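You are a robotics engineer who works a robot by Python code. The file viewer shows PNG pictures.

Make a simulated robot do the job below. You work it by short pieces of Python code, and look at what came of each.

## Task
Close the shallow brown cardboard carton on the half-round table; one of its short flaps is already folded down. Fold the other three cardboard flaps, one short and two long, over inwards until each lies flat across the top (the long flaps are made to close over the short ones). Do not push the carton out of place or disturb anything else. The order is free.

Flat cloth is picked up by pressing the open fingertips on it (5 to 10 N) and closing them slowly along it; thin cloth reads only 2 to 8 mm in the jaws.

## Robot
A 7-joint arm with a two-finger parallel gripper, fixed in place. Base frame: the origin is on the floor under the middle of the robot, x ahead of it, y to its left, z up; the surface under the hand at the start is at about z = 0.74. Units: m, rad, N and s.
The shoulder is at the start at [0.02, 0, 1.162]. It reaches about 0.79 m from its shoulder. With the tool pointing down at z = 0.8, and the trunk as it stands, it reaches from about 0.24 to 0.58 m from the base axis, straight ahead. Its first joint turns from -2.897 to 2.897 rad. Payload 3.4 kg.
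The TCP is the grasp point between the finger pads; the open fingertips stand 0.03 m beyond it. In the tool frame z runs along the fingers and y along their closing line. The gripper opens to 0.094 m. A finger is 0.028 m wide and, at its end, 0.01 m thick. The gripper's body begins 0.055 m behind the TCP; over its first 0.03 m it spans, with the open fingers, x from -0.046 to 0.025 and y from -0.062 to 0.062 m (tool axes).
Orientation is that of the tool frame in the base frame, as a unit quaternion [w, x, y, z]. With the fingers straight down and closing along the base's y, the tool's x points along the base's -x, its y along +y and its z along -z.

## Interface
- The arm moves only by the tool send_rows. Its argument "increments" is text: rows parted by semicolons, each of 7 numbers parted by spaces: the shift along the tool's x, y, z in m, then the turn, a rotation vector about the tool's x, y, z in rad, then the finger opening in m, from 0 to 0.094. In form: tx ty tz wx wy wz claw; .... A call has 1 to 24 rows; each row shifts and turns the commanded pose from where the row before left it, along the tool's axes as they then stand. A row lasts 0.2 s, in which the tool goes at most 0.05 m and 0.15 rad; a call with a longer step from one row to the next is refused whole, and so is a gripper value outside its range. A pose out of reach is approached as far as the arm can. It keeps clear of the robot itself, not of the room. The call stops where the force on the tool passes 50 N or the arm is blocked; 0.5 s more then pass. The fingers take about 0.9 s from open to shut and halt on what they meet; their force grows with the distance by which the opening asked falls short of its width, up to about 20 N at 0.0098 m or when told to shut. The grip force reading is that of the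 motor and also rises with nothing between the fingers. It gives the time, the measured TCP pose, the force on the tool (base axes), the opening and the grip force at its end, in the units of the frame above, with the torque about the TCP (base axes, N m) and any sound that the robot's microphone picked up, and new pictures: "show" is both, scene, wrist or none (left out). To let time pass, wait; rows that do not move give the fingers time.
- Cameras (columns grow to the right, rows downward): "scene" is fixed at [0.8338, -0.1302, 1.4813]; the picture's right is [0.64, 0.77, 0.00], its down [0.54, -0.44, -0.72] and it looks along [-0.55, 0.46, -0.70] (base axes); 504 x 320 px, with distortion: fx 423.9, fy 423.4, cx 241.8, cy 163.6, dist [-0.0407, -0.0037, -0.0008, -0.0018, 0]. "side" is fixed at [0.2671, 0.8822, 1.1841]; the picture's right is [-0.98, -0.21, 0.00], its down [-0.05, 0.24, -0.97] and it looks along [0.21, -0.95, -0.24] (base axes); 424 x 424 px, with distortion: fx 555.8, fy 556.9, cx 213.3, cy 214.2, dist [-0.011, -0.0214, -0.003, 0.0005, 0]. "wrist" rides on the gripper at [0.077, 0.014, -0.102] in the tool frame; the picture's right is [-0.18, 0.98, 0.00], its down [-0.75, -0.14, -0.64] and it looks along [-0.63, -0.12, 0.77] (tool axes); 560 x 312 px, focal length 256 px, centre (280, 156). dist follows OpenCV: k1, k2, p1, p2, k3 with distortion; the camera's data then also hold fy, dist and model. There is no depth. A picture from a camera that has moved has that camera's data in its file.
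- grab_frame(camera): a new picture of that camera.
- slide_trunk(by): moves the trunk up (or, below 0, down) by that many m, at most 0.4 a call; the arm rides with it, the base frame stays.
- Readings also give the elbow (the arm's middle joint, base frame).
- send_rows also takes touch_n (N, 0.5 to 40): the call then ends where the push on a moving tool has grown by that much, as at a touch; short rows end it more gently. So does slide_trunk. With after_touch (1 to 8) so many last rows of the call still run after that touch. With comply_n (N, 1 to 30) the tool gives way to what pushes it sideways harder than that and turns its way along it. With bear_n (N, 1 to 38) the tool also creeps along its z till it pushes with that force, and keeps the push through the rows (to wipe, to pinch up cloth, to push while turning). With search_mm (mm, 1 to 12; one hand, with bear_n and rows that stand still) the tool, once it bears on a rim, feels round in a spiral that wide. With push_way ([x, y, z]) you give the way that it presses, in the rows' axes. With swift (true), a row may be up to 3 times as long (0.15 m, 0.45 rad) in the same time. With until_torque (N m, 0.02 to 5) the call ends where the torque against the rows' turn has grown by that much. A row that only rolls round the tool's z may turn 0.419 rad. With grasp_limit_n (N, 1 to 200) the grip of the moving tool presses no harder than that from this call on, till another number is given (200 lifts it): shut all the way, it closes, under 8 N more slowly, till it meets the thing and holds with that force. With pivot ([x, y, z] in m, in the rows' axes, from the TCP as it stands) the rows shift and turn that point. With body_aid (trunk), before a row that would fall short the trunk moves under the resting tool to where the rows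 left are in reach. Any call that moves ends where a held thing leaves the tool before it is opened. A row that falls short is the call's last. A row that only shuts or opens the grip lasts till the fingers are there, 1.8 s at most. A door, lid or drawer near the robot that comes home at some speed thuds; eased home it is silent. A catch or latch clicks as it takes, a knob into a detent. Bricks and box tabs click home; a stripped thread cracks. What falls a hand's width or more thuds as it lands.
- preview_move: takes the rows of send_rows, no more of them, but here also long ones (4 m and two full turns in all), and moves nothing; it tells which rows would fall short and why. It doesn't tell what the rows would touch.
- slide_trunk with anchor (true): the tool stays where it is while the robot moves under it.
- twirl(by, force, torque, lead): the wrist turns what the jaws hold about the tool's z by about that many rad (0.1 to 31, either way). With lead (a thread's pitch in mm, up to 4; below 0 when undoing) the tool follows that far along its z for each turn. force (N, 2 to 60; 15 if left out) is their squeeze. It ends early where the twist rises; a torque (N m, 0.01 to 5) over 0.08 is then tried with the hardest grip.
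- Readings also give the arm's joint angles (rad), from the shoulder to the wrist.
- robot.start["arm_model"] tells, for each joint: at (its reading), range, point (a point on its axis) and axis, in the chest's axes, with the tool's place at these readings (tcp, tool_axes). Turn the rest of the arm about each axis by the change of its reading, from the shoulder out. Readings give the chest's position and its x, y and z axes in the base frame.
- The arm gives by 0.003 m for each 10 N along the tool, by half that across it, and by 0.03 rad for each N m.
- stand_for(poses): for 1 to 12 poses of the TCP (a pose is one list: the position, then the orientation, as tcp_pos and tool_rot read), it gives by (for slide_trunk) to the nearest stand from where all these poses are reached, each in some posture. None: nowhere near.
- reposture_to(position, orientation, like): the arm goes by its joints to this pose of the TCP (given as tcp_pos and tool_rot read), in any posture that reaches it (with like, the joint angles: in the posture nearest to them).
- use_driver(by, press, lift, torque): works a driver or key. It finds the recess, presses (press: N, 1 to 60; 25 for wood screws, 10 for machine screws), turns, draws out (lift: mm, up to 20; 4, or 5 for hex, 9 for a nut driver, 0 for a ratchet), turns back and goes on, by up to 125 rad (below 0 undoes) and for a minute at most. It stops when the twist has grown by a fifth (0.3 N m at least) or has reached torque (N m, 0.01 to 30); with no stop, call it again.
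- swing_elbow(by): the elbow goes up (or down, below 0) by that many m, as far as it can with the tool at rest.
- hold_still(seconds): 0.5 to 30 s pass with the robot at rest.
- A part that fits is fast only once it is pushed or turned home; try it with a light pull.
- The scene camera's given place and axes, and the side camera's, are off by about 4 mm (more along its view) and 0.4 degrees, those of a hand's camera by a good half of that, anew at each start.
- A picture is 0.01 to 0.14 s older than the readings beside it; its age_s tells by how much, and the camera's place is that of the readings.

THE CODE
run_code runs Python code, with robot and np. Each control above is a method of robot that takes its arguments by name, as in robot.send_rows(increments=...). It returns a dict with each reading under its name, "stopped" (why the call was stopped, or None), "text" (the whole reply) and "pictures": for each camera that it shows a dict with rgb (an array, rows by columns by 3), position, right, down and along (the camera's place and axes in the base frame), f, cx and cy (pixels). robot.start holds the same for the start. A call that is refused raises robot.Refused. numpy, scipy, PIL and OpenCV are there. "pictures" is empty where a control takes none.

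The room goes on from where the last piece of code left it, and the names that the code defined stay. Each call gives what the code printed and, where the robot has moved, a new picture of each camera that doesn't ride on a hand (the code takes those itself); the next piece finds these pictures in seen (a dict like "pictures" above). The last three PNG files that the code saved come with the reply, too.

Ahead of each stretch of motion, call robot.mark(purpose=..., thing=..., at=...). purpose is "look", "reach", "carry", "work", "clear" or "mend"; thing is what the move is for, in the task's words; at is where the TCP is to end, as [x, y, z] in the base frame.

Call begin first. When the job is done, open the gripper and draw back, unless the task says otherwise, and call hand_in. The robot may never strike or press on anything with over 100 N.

Request:
begin()

```text
The code runs in /workdir/runs/start0.
t: 0.0
tcp_pos: [0.2511, 0.3049, 1.0913]
tool_rot: [0.0, 0.0, 1.0, -0.001]
contact_force: [-0.6, 0.2, 0.0]
wrist_torque: [-0.01, 0.02, -0.01]
grip_width: 0.0938
gripper_force: 0.1
joint angles: [-0.913, 0.426, 0.014, 1.866, 0.009, 0.85, 0.92]
elbow: [0.1196, 0.131, 1.4399]
trunk travel left (down, up): [-0.282, 0.104]
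chest position: [0.002, 0.002, 1.161]
chest axes: [[1.0, 0.0002, -0.0009], [-0.0002, 1.0, -0.0018], [0.0009, 0.0018, 1.0]]
at 0 s; pictures: scene, side
```

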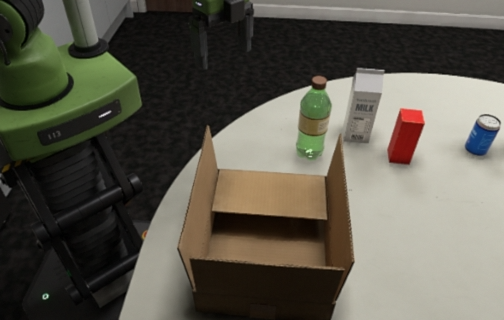

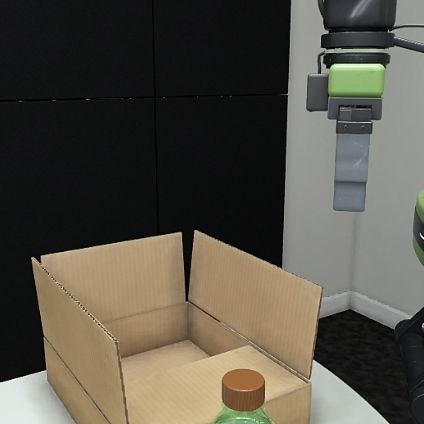

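```python
import numpy as np, cv2
from PIL import Image
print(robot.start.keys())
print(robot.start['arm_model'])
for k,v in robot.start['pictures'].items():
    print(k,{a:b for a,b in v.items() if a!='rgb'})
P0=robot.start['pictures']
r=robot.grab_frame(camera='wrist')
print(r['text'])
W0=r['pictures']['wrist']
print({a:b for a,b in W0.items() if a!='rgb'})
def save(rgb,name,s=3,box=None):
    im=Image.fromarray(np.asarray(rgb).astype(np.uint8))
    if box: im=im.crop(box)
    im=im.resize((im.width*s,im.height*s),Image.BICUBIC); im.save(name)
save(P0['scene']['rgb'],'scene.png',3)
save(P0['side']['rgb'],'side.png',3)
save(W0['rgb'],'wrist.png',3)
```

```text
dict_keys(['stopped', 'text', 't', 'tcp_pos', 'tool_rot', 'contact_force', 'wrist_torque', 'grip_width', 'gripper_force', 'joint angles', 'elbow', 'trunk travel left (down, up)', 'chest position', 'chest axes', 'pictures', 'arm_model'])
{'at': [-0.91281, 0.42551, 0.01484, 1.86593, 0.00855, 0.84945, 0.91979], 'range': [[-2.86234, 2.86234], [-1.46608, 2.05949], [-2.56563, 2.56563], [0.03491, 2.56563], [-1.46608, 1.46608], [-2.00713, 2.00713], [-3.00197, 3.00197]], 'point': [[0.0191, -0.0018, -0.1535], [0.019, -0.002, 0.0008], [0.0433, 0.0293, 0.0888], [0.1188, 0.1278, 0.2801], [0.2157, 0.2578, 0.184], [0.2484, 0.3008, 0.1368], [0.2485, 0.3009, 0.0668]], 'axis': [[0.0009, 0.0018, -1.0], [-0.7912, 0.6115, 0.0004], [0.2516, 0.325, 0.9116], [-0.7994, 0.6008, 0.0065], [-0.3994, -0.5234, -0.7526], [-0.7955, 0.6059, 0.0008], [0.0009, 0.0026, -1.0]], 'slides': [False, False, False, False, False, False, False], 'tcp': [0.2486, 0.3013, -0.0682], 'tool_axes': [[-1.0, -0.0001, -0.0009], [-0.0001, 1.0, 0.0026], [0.0009, 0.0026, -1.0]]}
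scene {'position': array([ 0.8338, -0.1302,  1.4813]), 'right': array([0.6371, 0.7708, 0.    ]), 'down': array([ 0.5361, -0.4431, -0.7185]), 'along': array([-0.5538,  0.4577, -0.6956]), 'f': 423.9, 'cx': 241.8, 'cy': 163.6, 'fy': 423.4, 'dist': array([-0.0407, -0.0037, -0.0008, -0.0018,  0.    ]), 'model': 'radial', 'age_s': 0.033}
wrist {'position': array([0.1725, 0.3208, 1.1945]), 'right': array([ 1.837e-01,  9.830e-01, -3.000e-04]), 'down': array([ 0.7538, -0.1406,  0.6419]), 'along': array([ 0.6309, -0.1182, -0.7668]), 'f': 255.5, 'cx': 280.0, 'cy': 156.0, 'age_s': 0.02}
side {'position': array([0.2671, 0.8822, 1.1841]), 'right': array([-0.9773, -0.2119,  0.    ]), 'down': array([-0.0512,  0.2361, -0.9704]), 'along': array([ 0.2057, -0.9483, -0.2416]), 'f': 555.8, 'cx': 213.3, 'cy': 214.2, 'fy': 556.9, 'dist': array([-0.011 , -0.0214, -0.003 ,  0.0005,  0.    ]), 'model': 'radial', 'age_s': 0.039}
taken
{'position': array([0.1725, 0.3208, 1.1945]), 'right': array([ 1.837e-01,  9.830e-01, -3.000e-04]), 'down': array([ 0.7538, -0.1406,  0.6419]), 'along': array([ 0.6309, -0.1182, -0.7668]), 'f': 255.5, 'cx': 280.0, 'cy': 156.0, 'age_s': 0.02}
at 0 s; pictures: scene.png, side.png, wrist.png
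```

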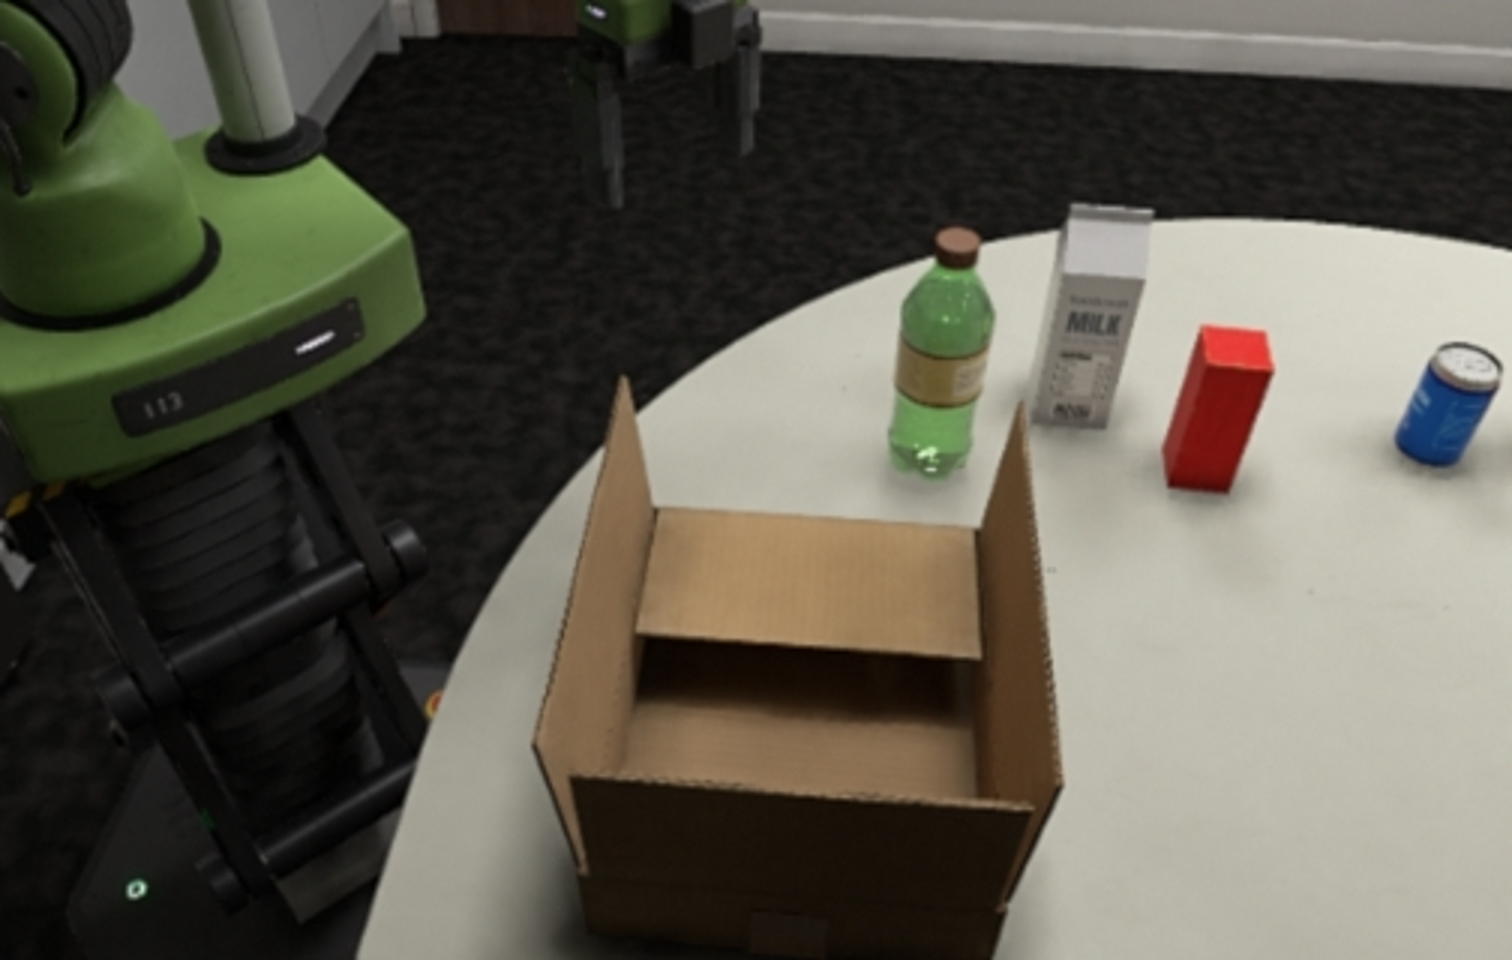

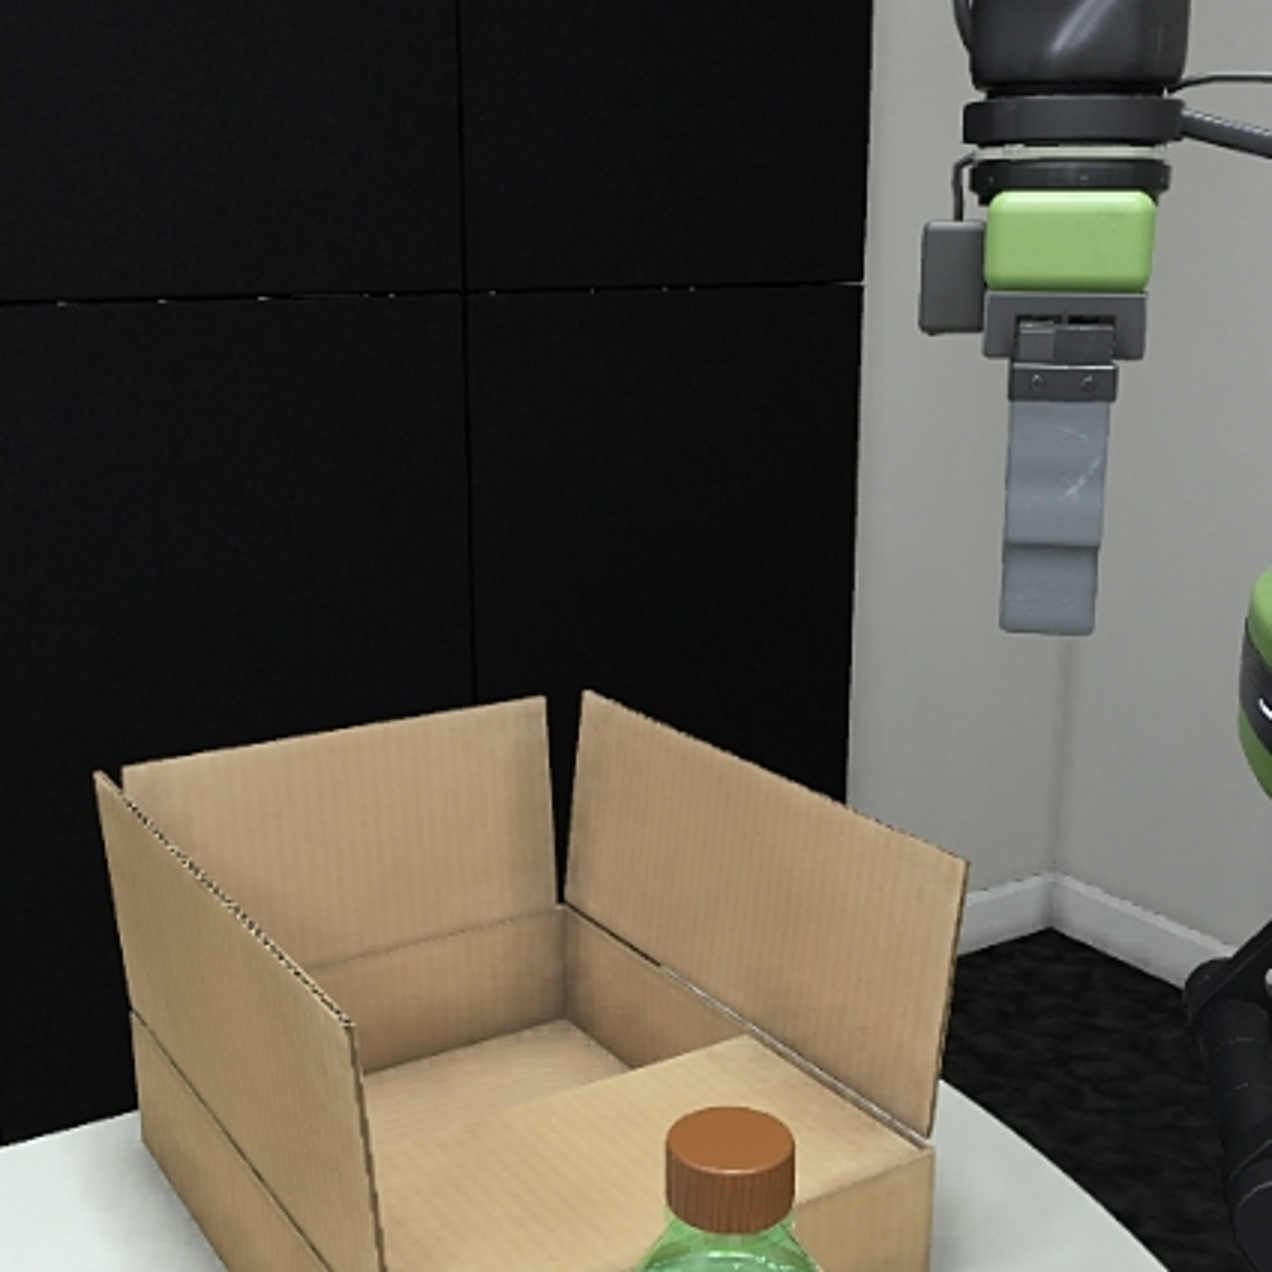

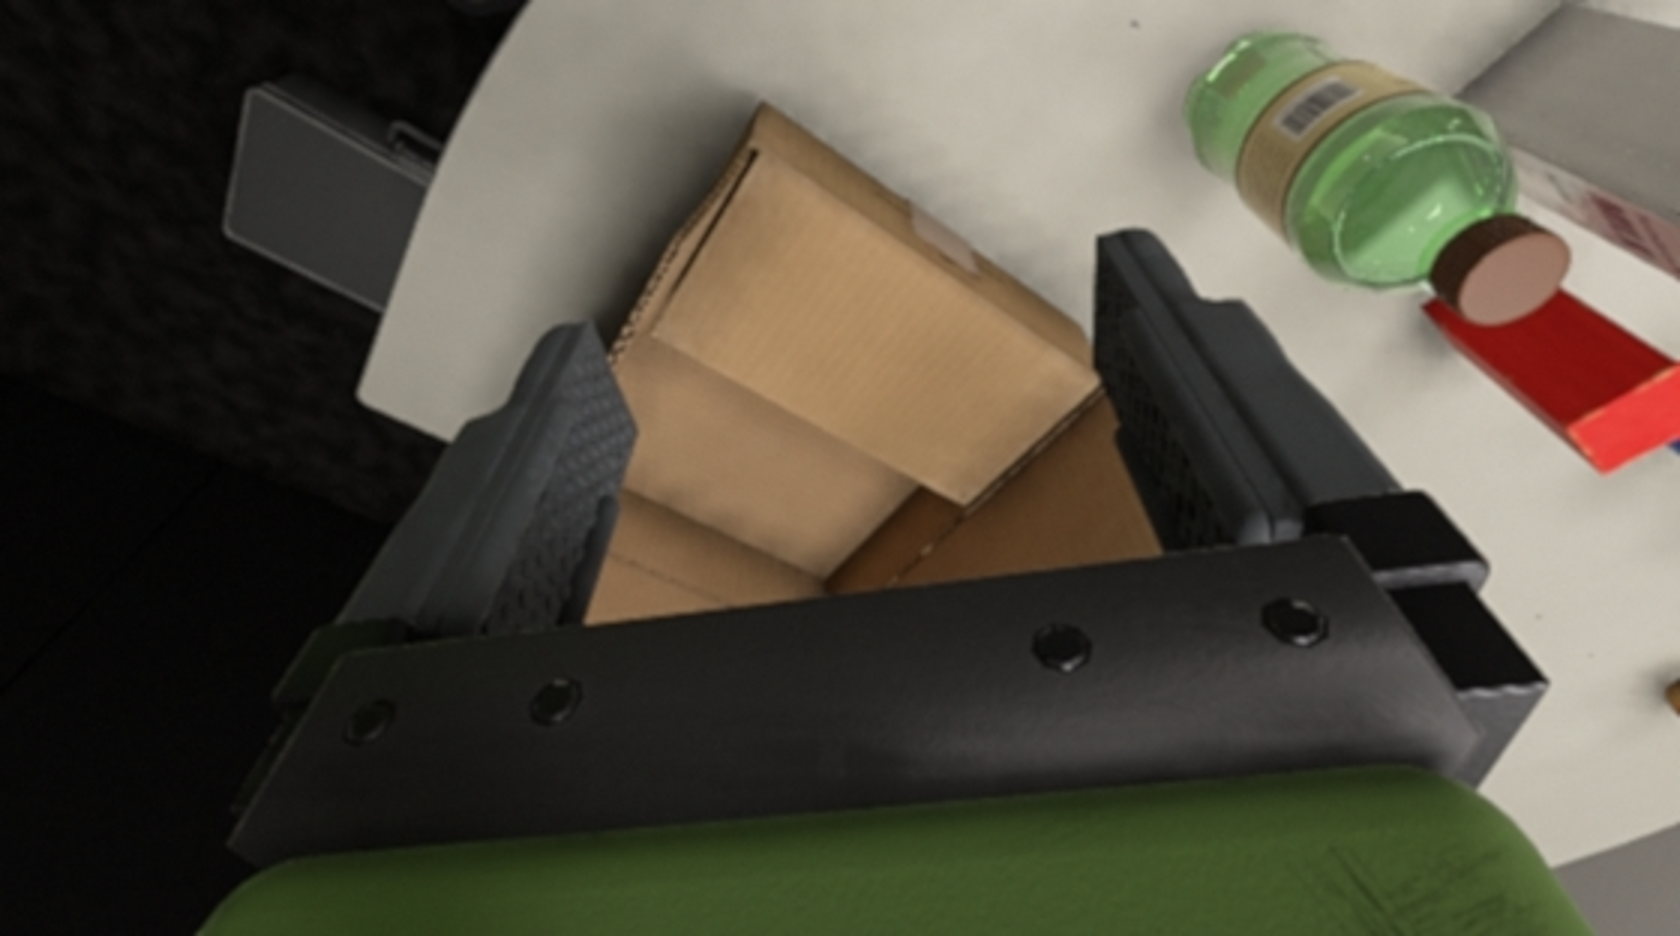

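```python
def ray(c,u,v):
    K=np.array([[c['f'],0,c['cx']],[0,c.get('fy',c['f']),c['cy']],[0,0,1]])
    d=np.array(c.get('dist',np.zeros(5)),float)
    p=cv2.undistortPoints(np.array([[[u,v]]],float),K,d)[0,0]
    w=p[0]*c['right']+p[1]*c['down']+c['along']
    return np.array(c['position']),w/np.linalg.norm(w)
def proj(c,X):
    X=np.atleast_2d(X)-c['position']
    Y=np.stack([X@c['right'],X@c['down'],X@c['along']],1)
    K=np.array([[c['f'],0,c['cx']],[0,c.get('fy',c['f']),c['cy']],[0,0,1]])
    d=np.array(c.get('dist',np.zeros(5)),float)
    return cv2.projectPoints(Y,np.zeros(3),np.zeros(3),K,d)[0][:,0]
def tri(rs):
    A=np.zeros((3,3));b=np.zeros(3)
    for o,d in rs:
        M=np.eye(3)-np.outer(d,d);A+=M;b+=M@o
    X=np.linalg.solve(A,b)
    return X,[np.linalg.norm(np.cross(X-o,d)) for o,d in rs]
def px(p,s=3): return ((p[0]+.5)/s-.5,(p[1]+.5)/s-.5)
pts={'Ltop_far':((624,376),(968,861)),'Ltop_near':((535,744),(587,690)),'Lh_far':((655,508),(930,1140)),'Lh_near':((583,873),(565,904)),
'Rtop_far':((1022,400),(352,1024)),'Rtop_near':((1062,785),(96,772)),'Rh_near':((1005,908),(132,1012)),
'S_l':((572,777),(545,697)),'S_r':((1031,806),(123,767)),'F_l':((638,633),(745,1036)),'bot_R_near':((993,957),(143,1140))}
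T={}
for k,(a,b) in pts.items():
    X,e=tri([ray(P0['scene'],*px(a)),ray(P0['side'],*px(b))]);T[k]=X
    print(k,X.round(4),np.round(e,4))
for k,(a,b) in {'Lh_far':((655,508),(757,148)),'Rh_far':((980,528),(1100,381)),'F_l':((638,633),(652,334)),'F_r':((981,658),(964,505))}.items():
    X,e=tri([ray(P0['scene'],*px(a)),ray(W0,*px(b))]);print('w',k,X.round(4),np.round(e,4))
X,e=tri([ray(P0['scene'],*px((958,240))),ray(P0['side'],*px((731,1138))),ray(W0,*px((1513,276)))]);print('cap',X,e)
```

```text
Ltop_far [0.2717 0.2447 0.9395] [0.0002 0.0002]
Ltop_near [0.4821 0.0332 0.9397] [0.0009 0.0009]
Lh_far [0.2829 0.2544 0.8181] [0.0021 0.0021]
Lh_near [0.4943 0.0419 0.817 ] [0.0015 0.0015]
Rtop_far [0.4594 0.4322 0.9404] [0.0013 0.0013]
Rtop_near [0.6699 0.2201 0.9403] [0.0011 0.0011]
Rh_near [0.6653 0.213  0.8162] [0.0005 0.0005]
S_l [0.506  0.0376 0.935 ] [0.0023 0.0023]
S_r [0.6669 0.2012 0.9369] [0.0011 0.0011]
F_l [0.3713 0.174  0.8162] [0.0006 0.0006]
bot_R_near [0.6642 0.2172 0.7491] [0.0017 0.0017]
w Lh_far [0.281  0.2585 0.8122] [0.0008 0.0008]
w Rh_far [0.4496 0.4272 0.8122] [0.0019 0.0019]
w F_l [0.3693 0.1754 0.8126] [0.0004 0.0004]
w F_r [0.5331 0.3383 0.8131] [0.0005 0.0005]
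cap [0.32339842 0.51396705 0.96367844] [np.float64(0.0008039559422227757), np.float64(0.001185089057344936), np.float64(0.0012846884894645557)]
at 0 s; pictures: none, as the robot has not moved
```

```python
from scipy.spatial.transform import Rotation as Rot, Slerp
from scipy.optimize import least_squares
def model(p):
    cx,cy,yaw,hl,hw,zl,zs,fl,fs,aL,aR,aS,aF,ws=p
    u=np.array([np.cos(yaw),np.sin(yaw),0]);v=np.array([-u[1],u[0],0]);k=np.array([0,0,1.]);c=np.array([cx,cy,0])
    B=lambda a,b,z:c+a*u+b*v+z*k
    M={}
    for n,s in(('far',-1),('near',1)):
        M['Lh_'+n]=B(s*hl,-hw,zl);M['Rh_'+n]=B(s*hl,hw,zl)
        M['Ltop_'+n]=B(s*hl,-hw+fl*np.sin(aL),zl+fl*np.cos(aL));M['Rtop_'+n]=B(s*hl,hw-fl*np.sin(aR),zl+fl*np.cos(aR))
    for n,s in(('l',-1),('r',1)):
        M['S_'+n]=B(hl-fs*np.sin(aS),s*ws,zs+fs*np.cos(aS));M['F_'+n]=B(-hl+fs*np.sin(aF),s*ws,zs+fs*np.cos(aF))
    return M
obs=[]
for k,(a,b) in pts.items():
    if k.startswith('bot'):continue
    obs+=[(k,P0['scene'],px(a)),(k,P0['side'],px(b))]
obs+=[('Rh_far',P0['scene'],px((980,528))),('F_r',P0['scene'],px((981,658))),('Lh_far',W0,px((757,148))),('Rh_far',W0,px((1100,381))),('F_l',W0,px((652,334))),('F_r',W0,px((964,505)))]
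def res(p):
    M=model(p);return np.concatenate([proj(c,M[k])[0]-np.array(q) for k,c,q in obs])
s=least_squares(res,[.4737,.2345,-.787,.15,.12,.816,.813,.12,.12,-.1,-.1,-.1,1.57,.115])
pm=s.x;print(pm.round(4),np.degrees(pm[9:13]),np.abs(s.fun).max())
C=np.array([pm[0],pm[1],0]);U=np.array([np.cos(pm[2]),np.sin(pm[2]),0]);V=np.array([-U[1],U[0],0]);K=np.array([0,0,1.])
def B(a,b,z): return C+a*U+b*V+z*K
def toB(X): X=np.array(X)-C; return np.array([X@U,X@V,X[2]])
def Rq(q): return Rot.from_quat([q[1],q[2],q[3],q[0]])
def qR(R): q=R.as_quat(); return [q[3],q[0],q[1],q[2]]
def ori(tv=0,tu=0):
    # fingers down, camera to the robot's side; tv/tu: fingers lean toward +V / +U (deg)
    R0=Rot.from_matrix(np.stack([-V,-U,-K],1))
    return Rot.from_rotvec(-V*np.radians(tu))*Rot.from_rotvec(U*np.radians(tv))*R0
print(ori(20,0).apply([0,0,1])@V,ori(0,20).apply([0,0,1])@U)
last=robot.start
def cur(): return np.array(last['tcp_pos']),Rq(last['tool_rot'])
def rows(poses,g,start=None):
    p,R=start or cur();out=[]
    gs=g if hasattr(g,'__len__') else [g]*len(poses)
    for (q,S),gg in zip(poses,gs):
        d=R.inv().apply(q-p);w=(R.inv()*S).as_rotvec()
        out.append(' '.join('%.5f'%x for x in [*d,*w,gg]));p,R=q,S
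    return '; '.join(out)
def pl(p,R): return [*map(float,p),*map(float,qR(R))]
for name,p,R in [('S0',B(.19,.01,.945),ori(0,0)),('S0t',B(.19,.01,.945),ori(15,0)),('S0t hi',B(.19,.01,1.0),ori(15,0)),('S0t10',B(.19,.01,1.0),ori(10,0)),('Send',B(.07,.01,.835),ori(0,0)),('Send10',B(.07,.01,.835),ori(10,0)),
  ('L0',B(0,-.165,.95),ori(0)),('R0 20',B(0,.16,.95),ori(20)),('R0 25',B(0,.16,.95),ori(25)),('R0 30',B(0,.16,.95),ori(30)),('R0 30hi',B(0,.16,1.0),ori(30)),('R0 35',B(0,.16,1.0),ori(35)),('Rend',B(0,.03,.84),ori(0))]:
    print(name,p.round(3),robot.stand_for(poses=[pl(p,R)])['text'])
```

```text
[ 0.4725  0.2345 -0.7865  0.1505  0.1201  0.8168  0.8164  0.1241  0.1202
 -0.1186 -0.0768 -0.0949  1.5804  0.1146] [-6.79542199 -4.39989892 -5.43762748 90.55193394] 2.7647657134547927
0.34202014332566866 0.3420201433256687
S0 [0.614 0.107 0.945] by: None
S0t [0.614 0.107 0.945] by: None
S0t hi [0.614 0.107 1.   ] by: None
S0t10 [0.614 0.107 1.   ] by: None
Send [0.529 0.192 0.835] by: -0.1
Send10 [0.529 0.192 0.835] by: -0.1
L0 [0.356 0.118 0.95 ] by: 0.0
R0 20 [0.586 0.347 0.95 ] by: None
R0 25 [0.586 0.347 0.95 ] by: None
R0 30 [0.586 0.347 0.95 ] by: None
R0 30hi [0.586 0.347 1.   ] by: None
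R0 35 [0.586 0.347 1.   ] by: 0.0
Rend [0.494 0.256 0.84 ] by: -0.1
at 0 s; pictures: scene, side
```

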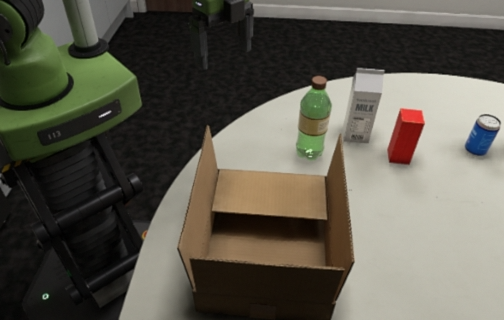

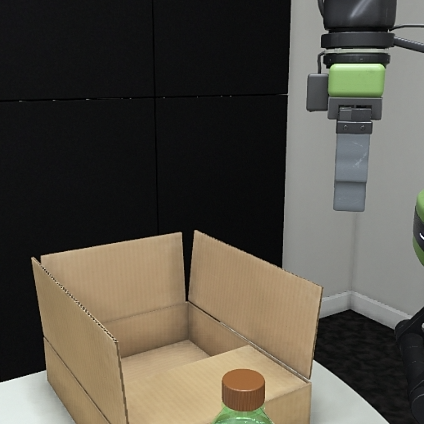

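```python
SH=np.array([0.021,0,1.162])
def wd(p,R): return np.linalg.norm(p-0.205*R.apply([0,0,1])-SH)
for name,p,R in [('S0t',B(.19,.01,.945),ori(15,0)),('S0t',B(.19,.0,.945),ori(15,10)),('S0t',B(.19,.0,.945),ori(20,10)),('S0t',B(.19,.0,.945),ori(20,15)),('Send',B(.07,.01,.835),ori(0,0)),('Send10',B(.07,.01,.835),ori(10,0)),('Send10',B(.07,.01,.835),ori(10,10)),
  ('L0',B(0,-.165,.95),ori(0)),('R0 25',B(0,.16,.95),ori(25)),('R0 30',B(0,.16,.95),ori(30)),('R0 30hi',B(0,.16,1.0),ori(30)),('R0 35',B(0,.16,.95),ori(35)),('R0 40',B(0,.16,.95),ori(40)),('Rend',B(0,.03,.84),ori(0)),('Rend',B(0,.03,.84),ori(15))]:
    print(name,p.round(3),round(wd(p,R),3),robot.preview_move(increments=rows([(p,R)],0))['text'])
```

```text
S0t [0.614 0.107 0.945] 0.56 every row is in reach
S0t [0.607 0.1   0.945] 0.531 every row is in reach
S0t [0.607 0.1   0.945] 0.518 every row is in reach
S0t [0.607 0.1   0.945] 0.509 every row is in reach
Send [0.529 0.192 0.835] 0.557 every row is in reach
Send10 [0.529 0.192 0.835] 0.526 every row is in reach
Send10 [0.529 0.192 0.835] 0.513 every row is in reach
L0 [0.356 0.118 0.95 ] 0.355 every row is in reach
R0 25 [0.586 0.347 0.95 ] 0.58 every row is in reach
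R0 30 [0.586 0.347 0.95 ] 0.565 every row is in reach
R0 30hi [0.586 0.347 1.   ] 0.564 every row is in reach
R0 35 [0.586 0.347 0.95 ] 0.551 every row is in reach
R0 40 [0.586 0.347 0.95 ] 0.539 every row is in reach
Rend [0.494 0.256 0.84 ] 0.55 every row is in reach
Rend [0.494 0.256 0.84 ] 0.502 every row is in reach
at 0 s; pictures: scene, side
```

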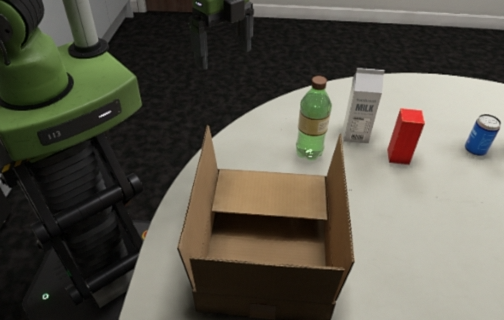

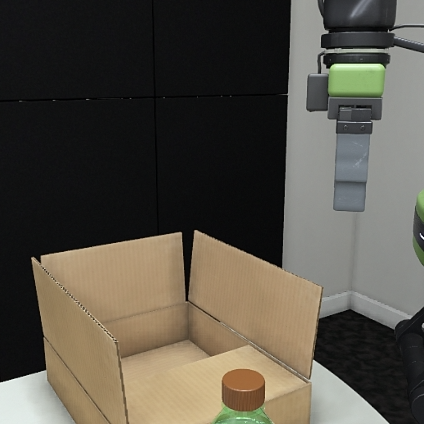

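```python
from scipy.interpolate import CubicSpline, PchipInterpolator
def ori(tv=0,tu=0):
    R0=Rot.from_matrix(np.stack([-U,V,-K],1))
    return Rot.from_rotvec(-V*np.radians(tu))*Rot.from_rotvec(U*np.radians(tv))*R0
def bez(P,t):
    P=[np.array(p,float) for p in P]
    while len(P)>1: P=[(1-t)*a+t*b for a,b in zip(P[:-1],P[1:])]
    return P[0]
def curve(ctrl,R0,R1,n,rot_end=0.9,rot_start=0.0):
    ts=np.linspace(0,1,400);X=np.array([bez(ctrl,t) for t in ts])
    s=np.r_[0,np.cumsum(np.linalg.norm(np.diff(X,axis=0),axis=1))];s/=s[-1]
    sl=Slerp([0,1],Rot.concatenate([R0,R1]));out=[]
    for i in range(1,n+1):
        x=i/n;e=0.15*x+0.85*(3*x*x-2*x**3)
        y=np.clip((x-rot_start)/(rot_end-rot_start),0,1);er=0.3*y+0.7*(3*y*y-2*y**3)
        out.append((bez(ctrl,np.interp(e,s,ts)),sl(min(1,er))))
    return out
def steps(poses):
    p,R=cur();a=[];b=[]
    for q,S in poses: a.append(np.linalg.norm(q-p));b.append((R.inv()*S).magnitude());p,R=q,S
    return round(max(a),4),round(max(b),4)
def go(poses,g,**kw):
    global last
    last=robot.send_rows(increments=rows(poses,g),**kw)
    print(last['text']);print('B',toB(last['tcp_pos']).round(4),'aim',toB(poses[-1][0]).round(4))
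    return last
eS=np.array([0.014,0,0.03])
RS0=ori(12,15);pS0=B(.185,0,.912)-RS0.apply(eS)
p0,R0=cur()
ps=curve([p0,B(0,-.04,1.08),B(.20,-.006,1.07),pS0+0.10*K+0.005*U,pS0],R0,RS0,18)
for p,R in ps: print(toB(p+R.apply([0,0,.03])).round(3),round(wd(p,R),3))
print(steps(ps));pv=robot.preview_move(increments=rows(ps,0))['text'];print(pv)
if 'every row' in pv:
    robot.mark(purpose='reach',thing='standing short flap of the carton',at=list(map(float,pS0)))
    go(ps,0.0,show='wrist')
    save(last['pictures']['wrist']['rgb'],'wrist.png',2)
```

```text
[-0.199 -0.104  1.061] 0.405
[-0.184 -0.1    1.06 ] 0.405
[-0.164 -0.093  1.059] 0.407
[-0.139 -0.085  1.058] 0.41
[-0.109 -0.076  1.056] 0.414
[-0.076 -0.066  1.054] 0.422
[-0.04  -0.057  1.052] 0.431
[-0.002 -0.047  1.049] 0.444
[ 0.036 -0.037  1.046] 0.458
[ 0.074 -0.028  1.041] 0.474
[ 0.112 -0.019  1.034] 0.491
[ 0.147 -0.012  1.025] 0.508
[ 0.177 -0.005  1.009] 0.521
[ 0.194 -0.002  0.985] 0.528
[ 0.199 -0.     0.959] 0.527
[ 0.2   -0.     0.938] 0.526
[ 0.199 -0.     0.924] 0.525
[0.199 0.    0.916] 0.526
(np.float64(0.0391), 0.0686)
every row is in reach
t: 4.8
tcp_pos: [0.6019, 0.0934, 0.9453]
tool_rot: [0.159, 0.366, 0.916, 0.044]
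contact_force: [0.0, 0.2, -0.3]
wrist_torque: [0.03, 0.02, 0.04]
grip_width: 0.0
gripper_force: 14.1
joint angles: [-0.25, 1.103, -0.122, 1.159, -0.01, 0.565, 0.979]
elbow: [0.3149, 0.0732, 1.2777]
joints allow a turn about the tool's z of: [3.491, -5.411]
trunk travel left (down, up): [-0.282, 0.104]
chest position: [0.0023, 0.0013, 1.1627]
chest axes: [[1.0, 0.0, -0.002], [0.0, 1.0, -0.0011], [0.002, 0.0011, 1.0]]
B [ 0.1913 -0.008   0.9453] aim [ 0.1909 -0.0062  0.944 ]
at 5 s; pictures: scene, side, wrist.png
```

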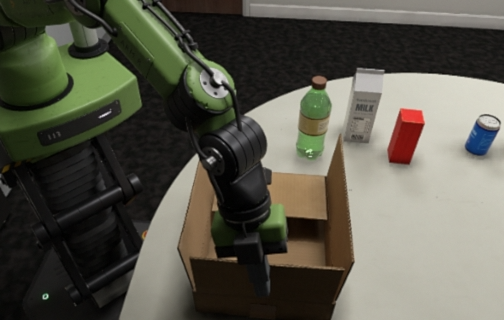

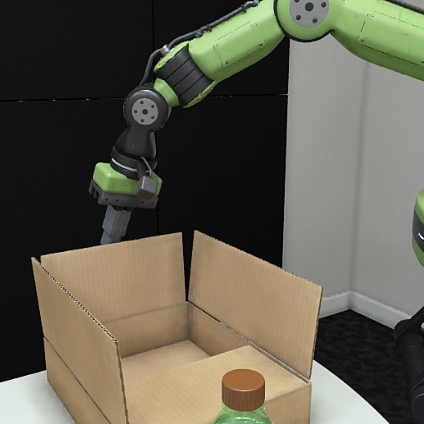

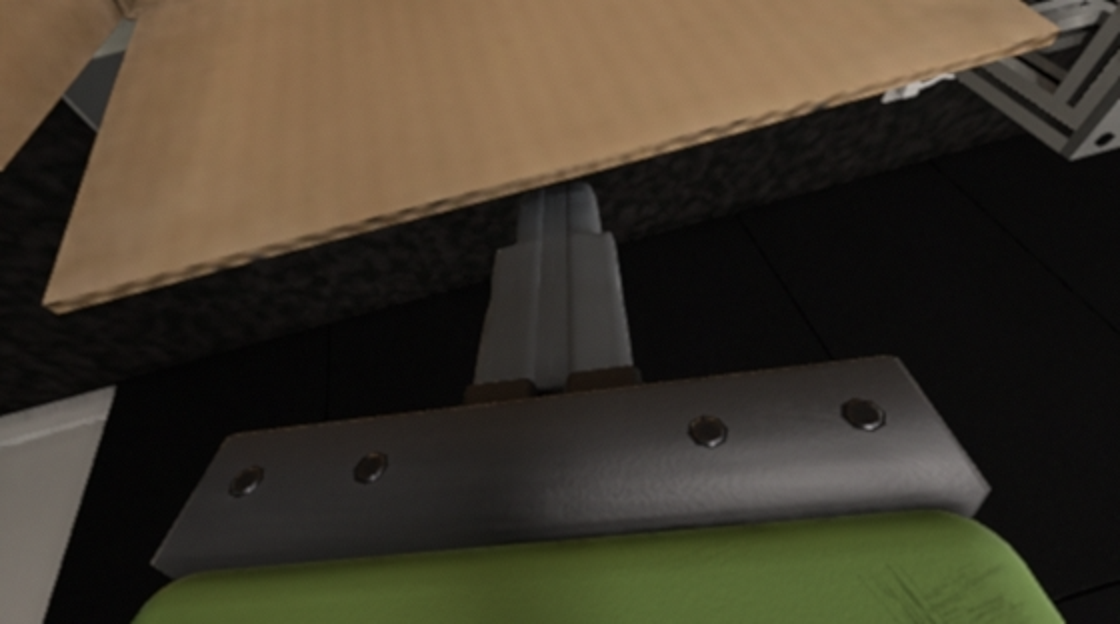

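```python
ZH=0.815
def poseS(th,r):
    f=np.clip((th+20)/110,0,1);R=ori(12-3*f,15-9*f);t=np.radians(th)
    return B(.1505-r*np.sin(t)+.003*np.cos(t),0,ZH+r*np.cos(t)+.003*np.sin(t))-R.apply(eS),R
rS=lambda th:np.interp(th,[-20,0,90,120],[.103,.100,.088,.086])
ths=[-15,-10,-5,0,6,12,19,26,33,40,47,54,60]
ps=[poseS(t,rS(t)) for t in ths]
print(steps(ps),[round(wd(*p),3) for p in ps])
robot.mark(purpose='work',thing='fold the short flap inwards',at=list(map(float,poseS(90,.088)[0])))
go(ps,0.0,show='wrist')
save(last['pictures']['wrist']['rgb'],'wrist.png',2)
```

```text
(np.float64(0.0117), 0.0105) [np.float64(0.524), np.float64(0.52), np.float64(0.517), np.float64(0.514), np.float64(0.51), np.float64(0.506), np.float64(0.503), np.float64(0.5), np.float64(0.497), np.float64(0.496), np.float64(0.495), np.float64(0.494), np.float64(0.495)]
t: 7.8
tcp_pos: [0.5263, 0.1744, 0.8937]
tool_rot: [0.102, 0.374, 0.92, 0.051]
contact_force: [-1.3, -0.3, -0.1]
wrist_torque: [-0.01, 0.0, -0.05]
grip_width: 0.0
gripper_force: 14.5
joint angles: [-0.394, 1.101, -0.068, 1.379, 0.005, 0.44, 1.141]
elbow: [0.2996, 0.1126, 1.275]
joints allow a turn about the tool's z of: [2.793, -5.061]
trunk travel left (down, up): [-0.282, 0.104]
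chest position: [0.0022, 0.0017, 1.1627]
chest axes: [[1.0, 0.0, -0.0019], [0.0, 1.0, -0.0015], [0.0019, 0.0015, 1.0]]
B [ 0.0805 -0.0043  0.8937] aim [ 0.0818 -0.0051  0.8949]
at 8 s; pictures: scene, side, wrist.png
```

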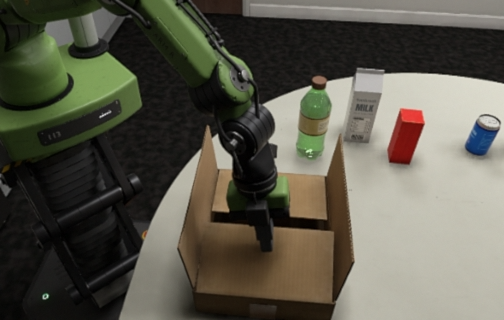

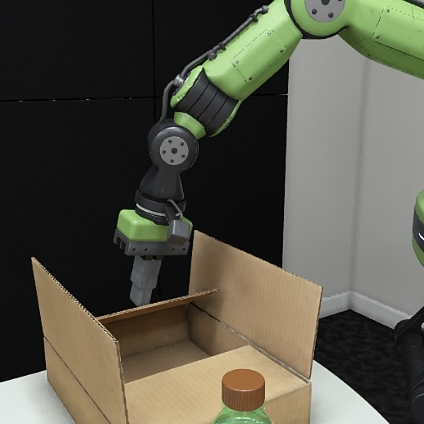

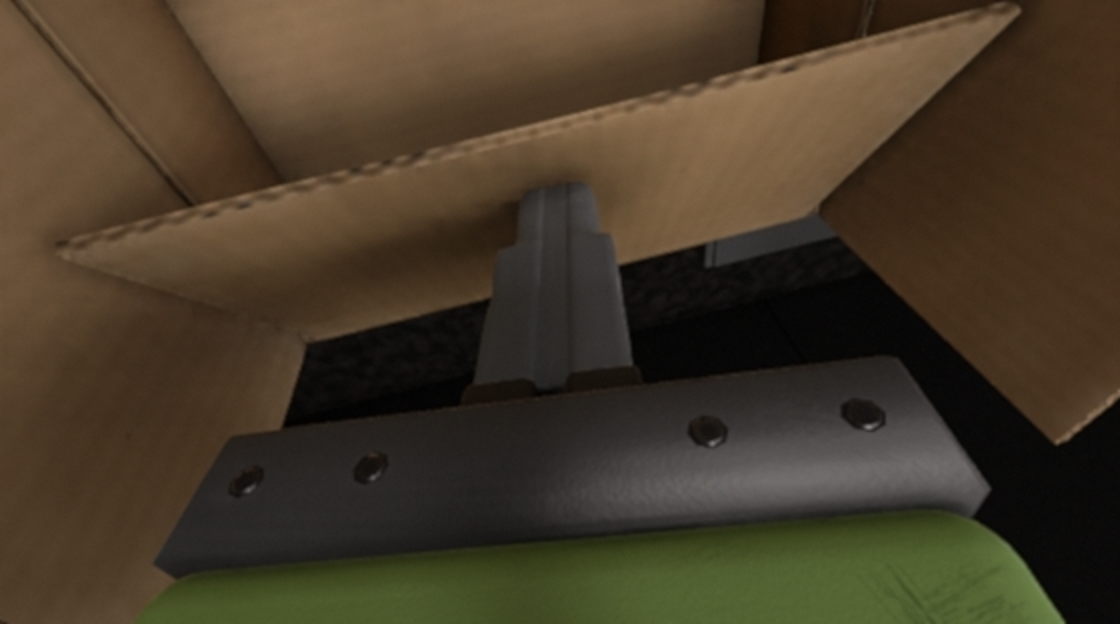

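```python
ths=[65,70,75,80,84,88,91]
ps=[poseS(t,rS(t)) for t in ths]
go(ps,0.0,show='both',touch_n=5)
print(last['pictures'].keys())
save(last['pictures']['wrist']['rgb'],'wrist.png',2)
def overlay(c,p,name,s=3,box=None):
    im=cv2.resize(np.asarray(c['rgb']).astype(np.uint8),None,fx=s,fy=s,interpolation=cv2.INTER_CUBIC)
    for k,X in model(p).items():
        q=(proj(c,X)[0]+.5)*s-.5
        cv2.circle(im,(int(round(q[0])),int(round(q[1]))),3,(0,255,255),1)
    if box: im=im[box[1]*s:box[3]*s,box[0]*s:box[2]*s]
    Image.fromarray(im).save(name)
def grab(n): return robot.grab_frame(camera=n)['pictures'][n]
p=pm.copy();p[11]=np.pi/2
overlay(grab('side'),p,'side.png',4,(20,220,340,424));overlay(grab('scene'),p,'scene.png',4,(150,110,380,320))
```

```text
t: 10.1
tcp_pos: [0.5205, 0.1797, 0.8492]
tool_rot: [0.079, 0.377, 0.921, 0.053]
contact_force: [0.6, -0.5, 0.3]
wrist_torque: [0.01, 0.03, 0.02]
grip_width: 0.0
gripper_force: 14.5
joint angles: [-0.375, 1.215, -0.042, 1.311, -0.01, 0.424, 1.147]
elbow: [0.3108, 0.1161, 1.2434]
joints allow a turn about the tool's z of: [2.967, -5.236]
trunk travel left (down, up): [-0.282, 0.104]
chest position: [0.0022, 0.0017, 1.1627]
chest axes: [[1.0, 0.0, -0.002], [0.0, 1.0, -0.0015], [0.002, 0.0015, 1.0]]
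B [ 0.0727 -0.0047  0.8492] aim [ 0.0734 -0.0047  0.8474]
dict_keys(['scene', 'wrist'])
at 10 s; pictures: scene, side, wrist.png, side.png, scene.png
```

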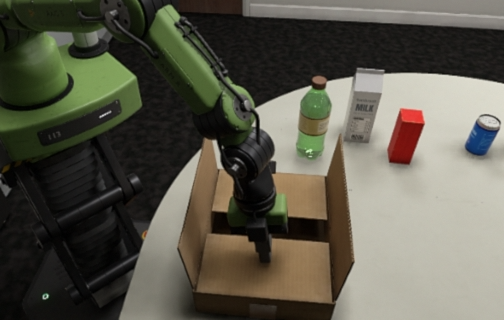

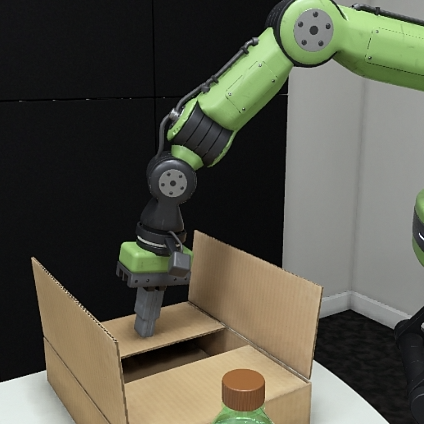

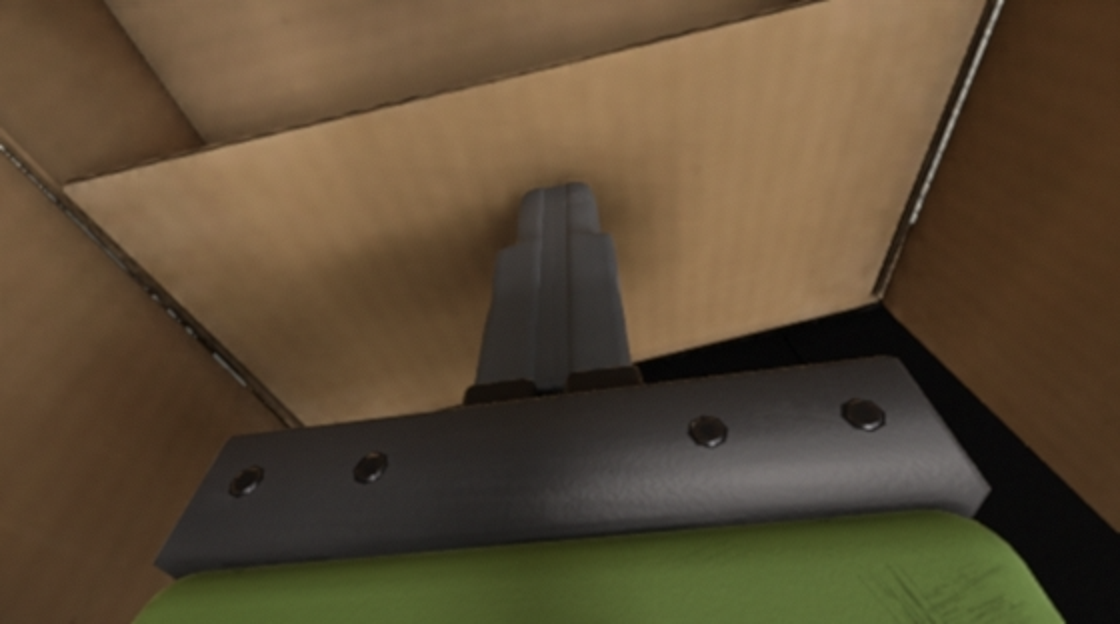

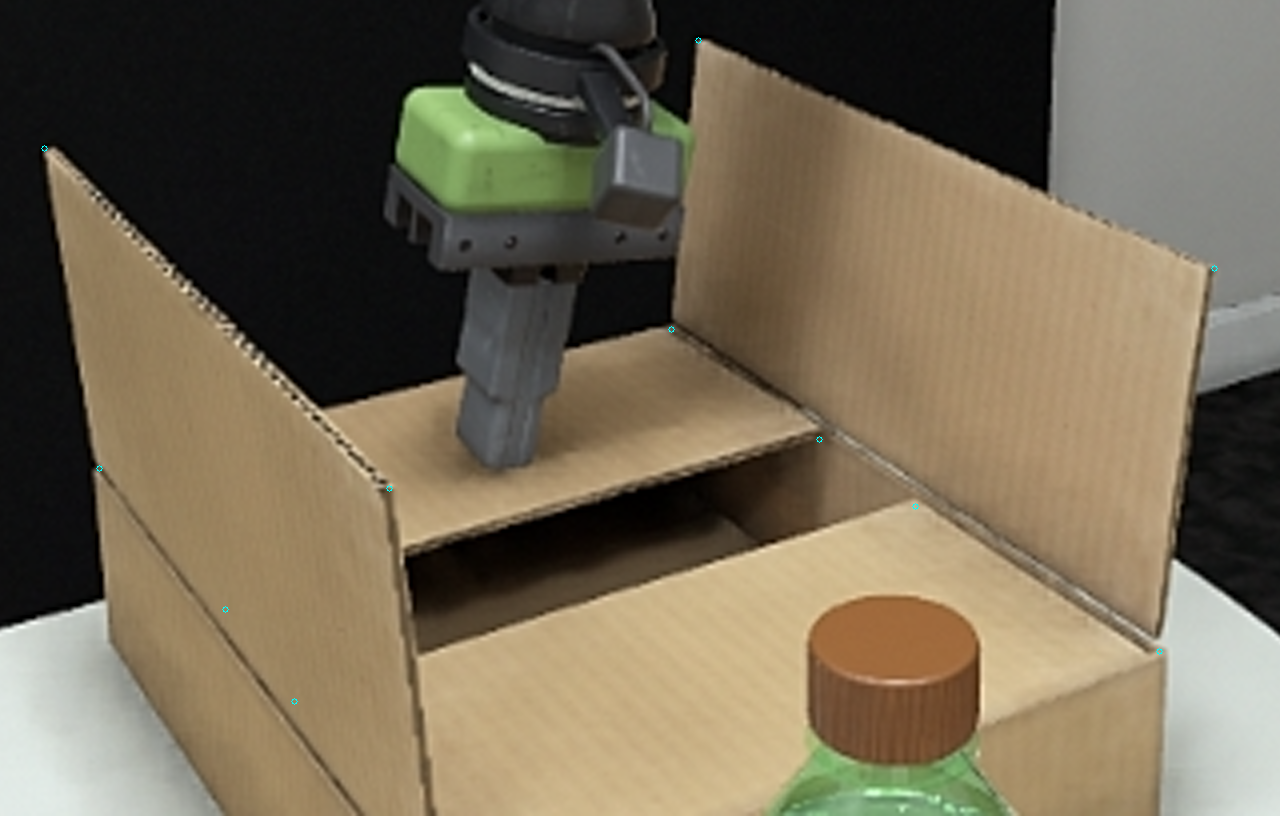

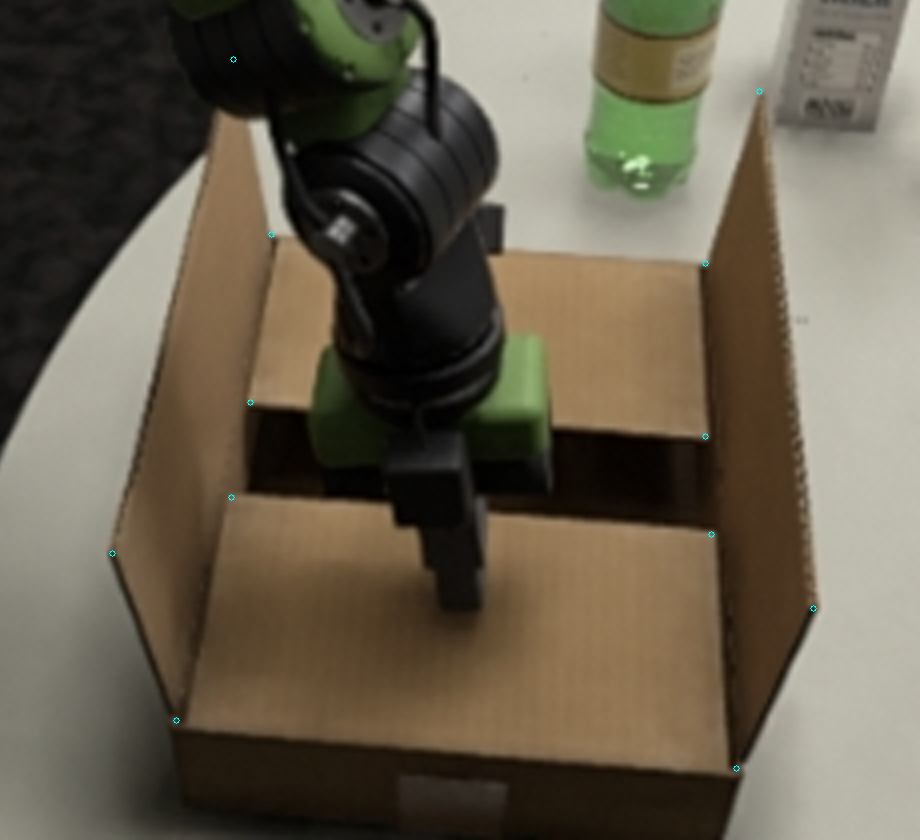

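```python
ps=[poseS(t,rS(t)) for t in (92,93)]
go(ps,0.0,touch_n=4)
RL0=ori(-5,0)
eL=np.array([0,0.01,0.03])
pL0=B(0,-.158,.916)-RL0.apply(eL)
robot.mark(purpose='reach',thing='long flap nearer the robot',at=list(map(float,pL0)))
p0,R0=cur()
ps=curve([p0,p0+0.06*K-0.004*V-0.003*U],R0,R0,4)
go(ps,0.0)
overlay(grab('side'),p,'side.png',4,(20,220,340,424));overlay(grab('scene'),p,'scene.png',4,(150,110,380,320))
```

```text
t: 11.2
tcp_pos: [0.5215, 0.1801, 0.8457]
tool_rot: [0.079, 0.377, 0.921, 0.054]
contact_force: [-0.9, 0.0, 2.4]
wrist_torque: [0.02, 0.04, -0.01]
grip_width: 0.0
gripper_force: 14.6
joint angles: [-0.372, 1.227, -0.04, 1.297, -0.012, 0.428, 1.145]
elbow: [0.3128, 0.1124, 1.2362]
joints allow a turn about the tool's z of: [2.967, -5.236]
trunk travel left (down, up): [-0.282, 0.104]
chest position: [0.0018, 0.0015, 1.1627]
chest axes: [[1.0, 0.0, -0.0016], [0.0, 1.0, -0.0013], [0.0016, 0.0013, 1.0]]
heard: thud
stopped in row 2: the force on the tool changed by as much as was asked; the commanded pose now lies on the row's line, as far along as the tool got
B [ 0.0731 -0.0037  0.8457] aim [ 0.0735 -0.0047  0.8443]
t: 12.4
tcp_pos: [0.5164, 0.1769, 0.9069]
tool_rot: [0.076, 0.378, 0.921, 0.054]
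contact_force: [-0.5, -0.6, -0.3]
wrist_torque: [0.0, 0.0, -0.02]
grip_width: 0.0
gripper_force: 14.3
joint angles: [-0.368, 1.065, -0.033, 1.396, -0.01, 0.492, 1.138]
elbow: [0.2987, 0.1058, 1.2898]
joints allow a turn about the tool's z of: [2.793, -5.061]
trunk travel left (down, up): [-0.282, 0.104]
chest position: [0.002, 0.0017, 1.1627]
chest axes: [[1.0, 0.0, -0.0018], [0.0, 1.0, -0.0014], [0.0018, 0.0014, 1.0]]
B [ 0.0718 -0.0096  0.9069] aim [ 0.0701 -0.0077  0.9057]
at 12 s; pictures: scene, side, side.png, scene.png
```

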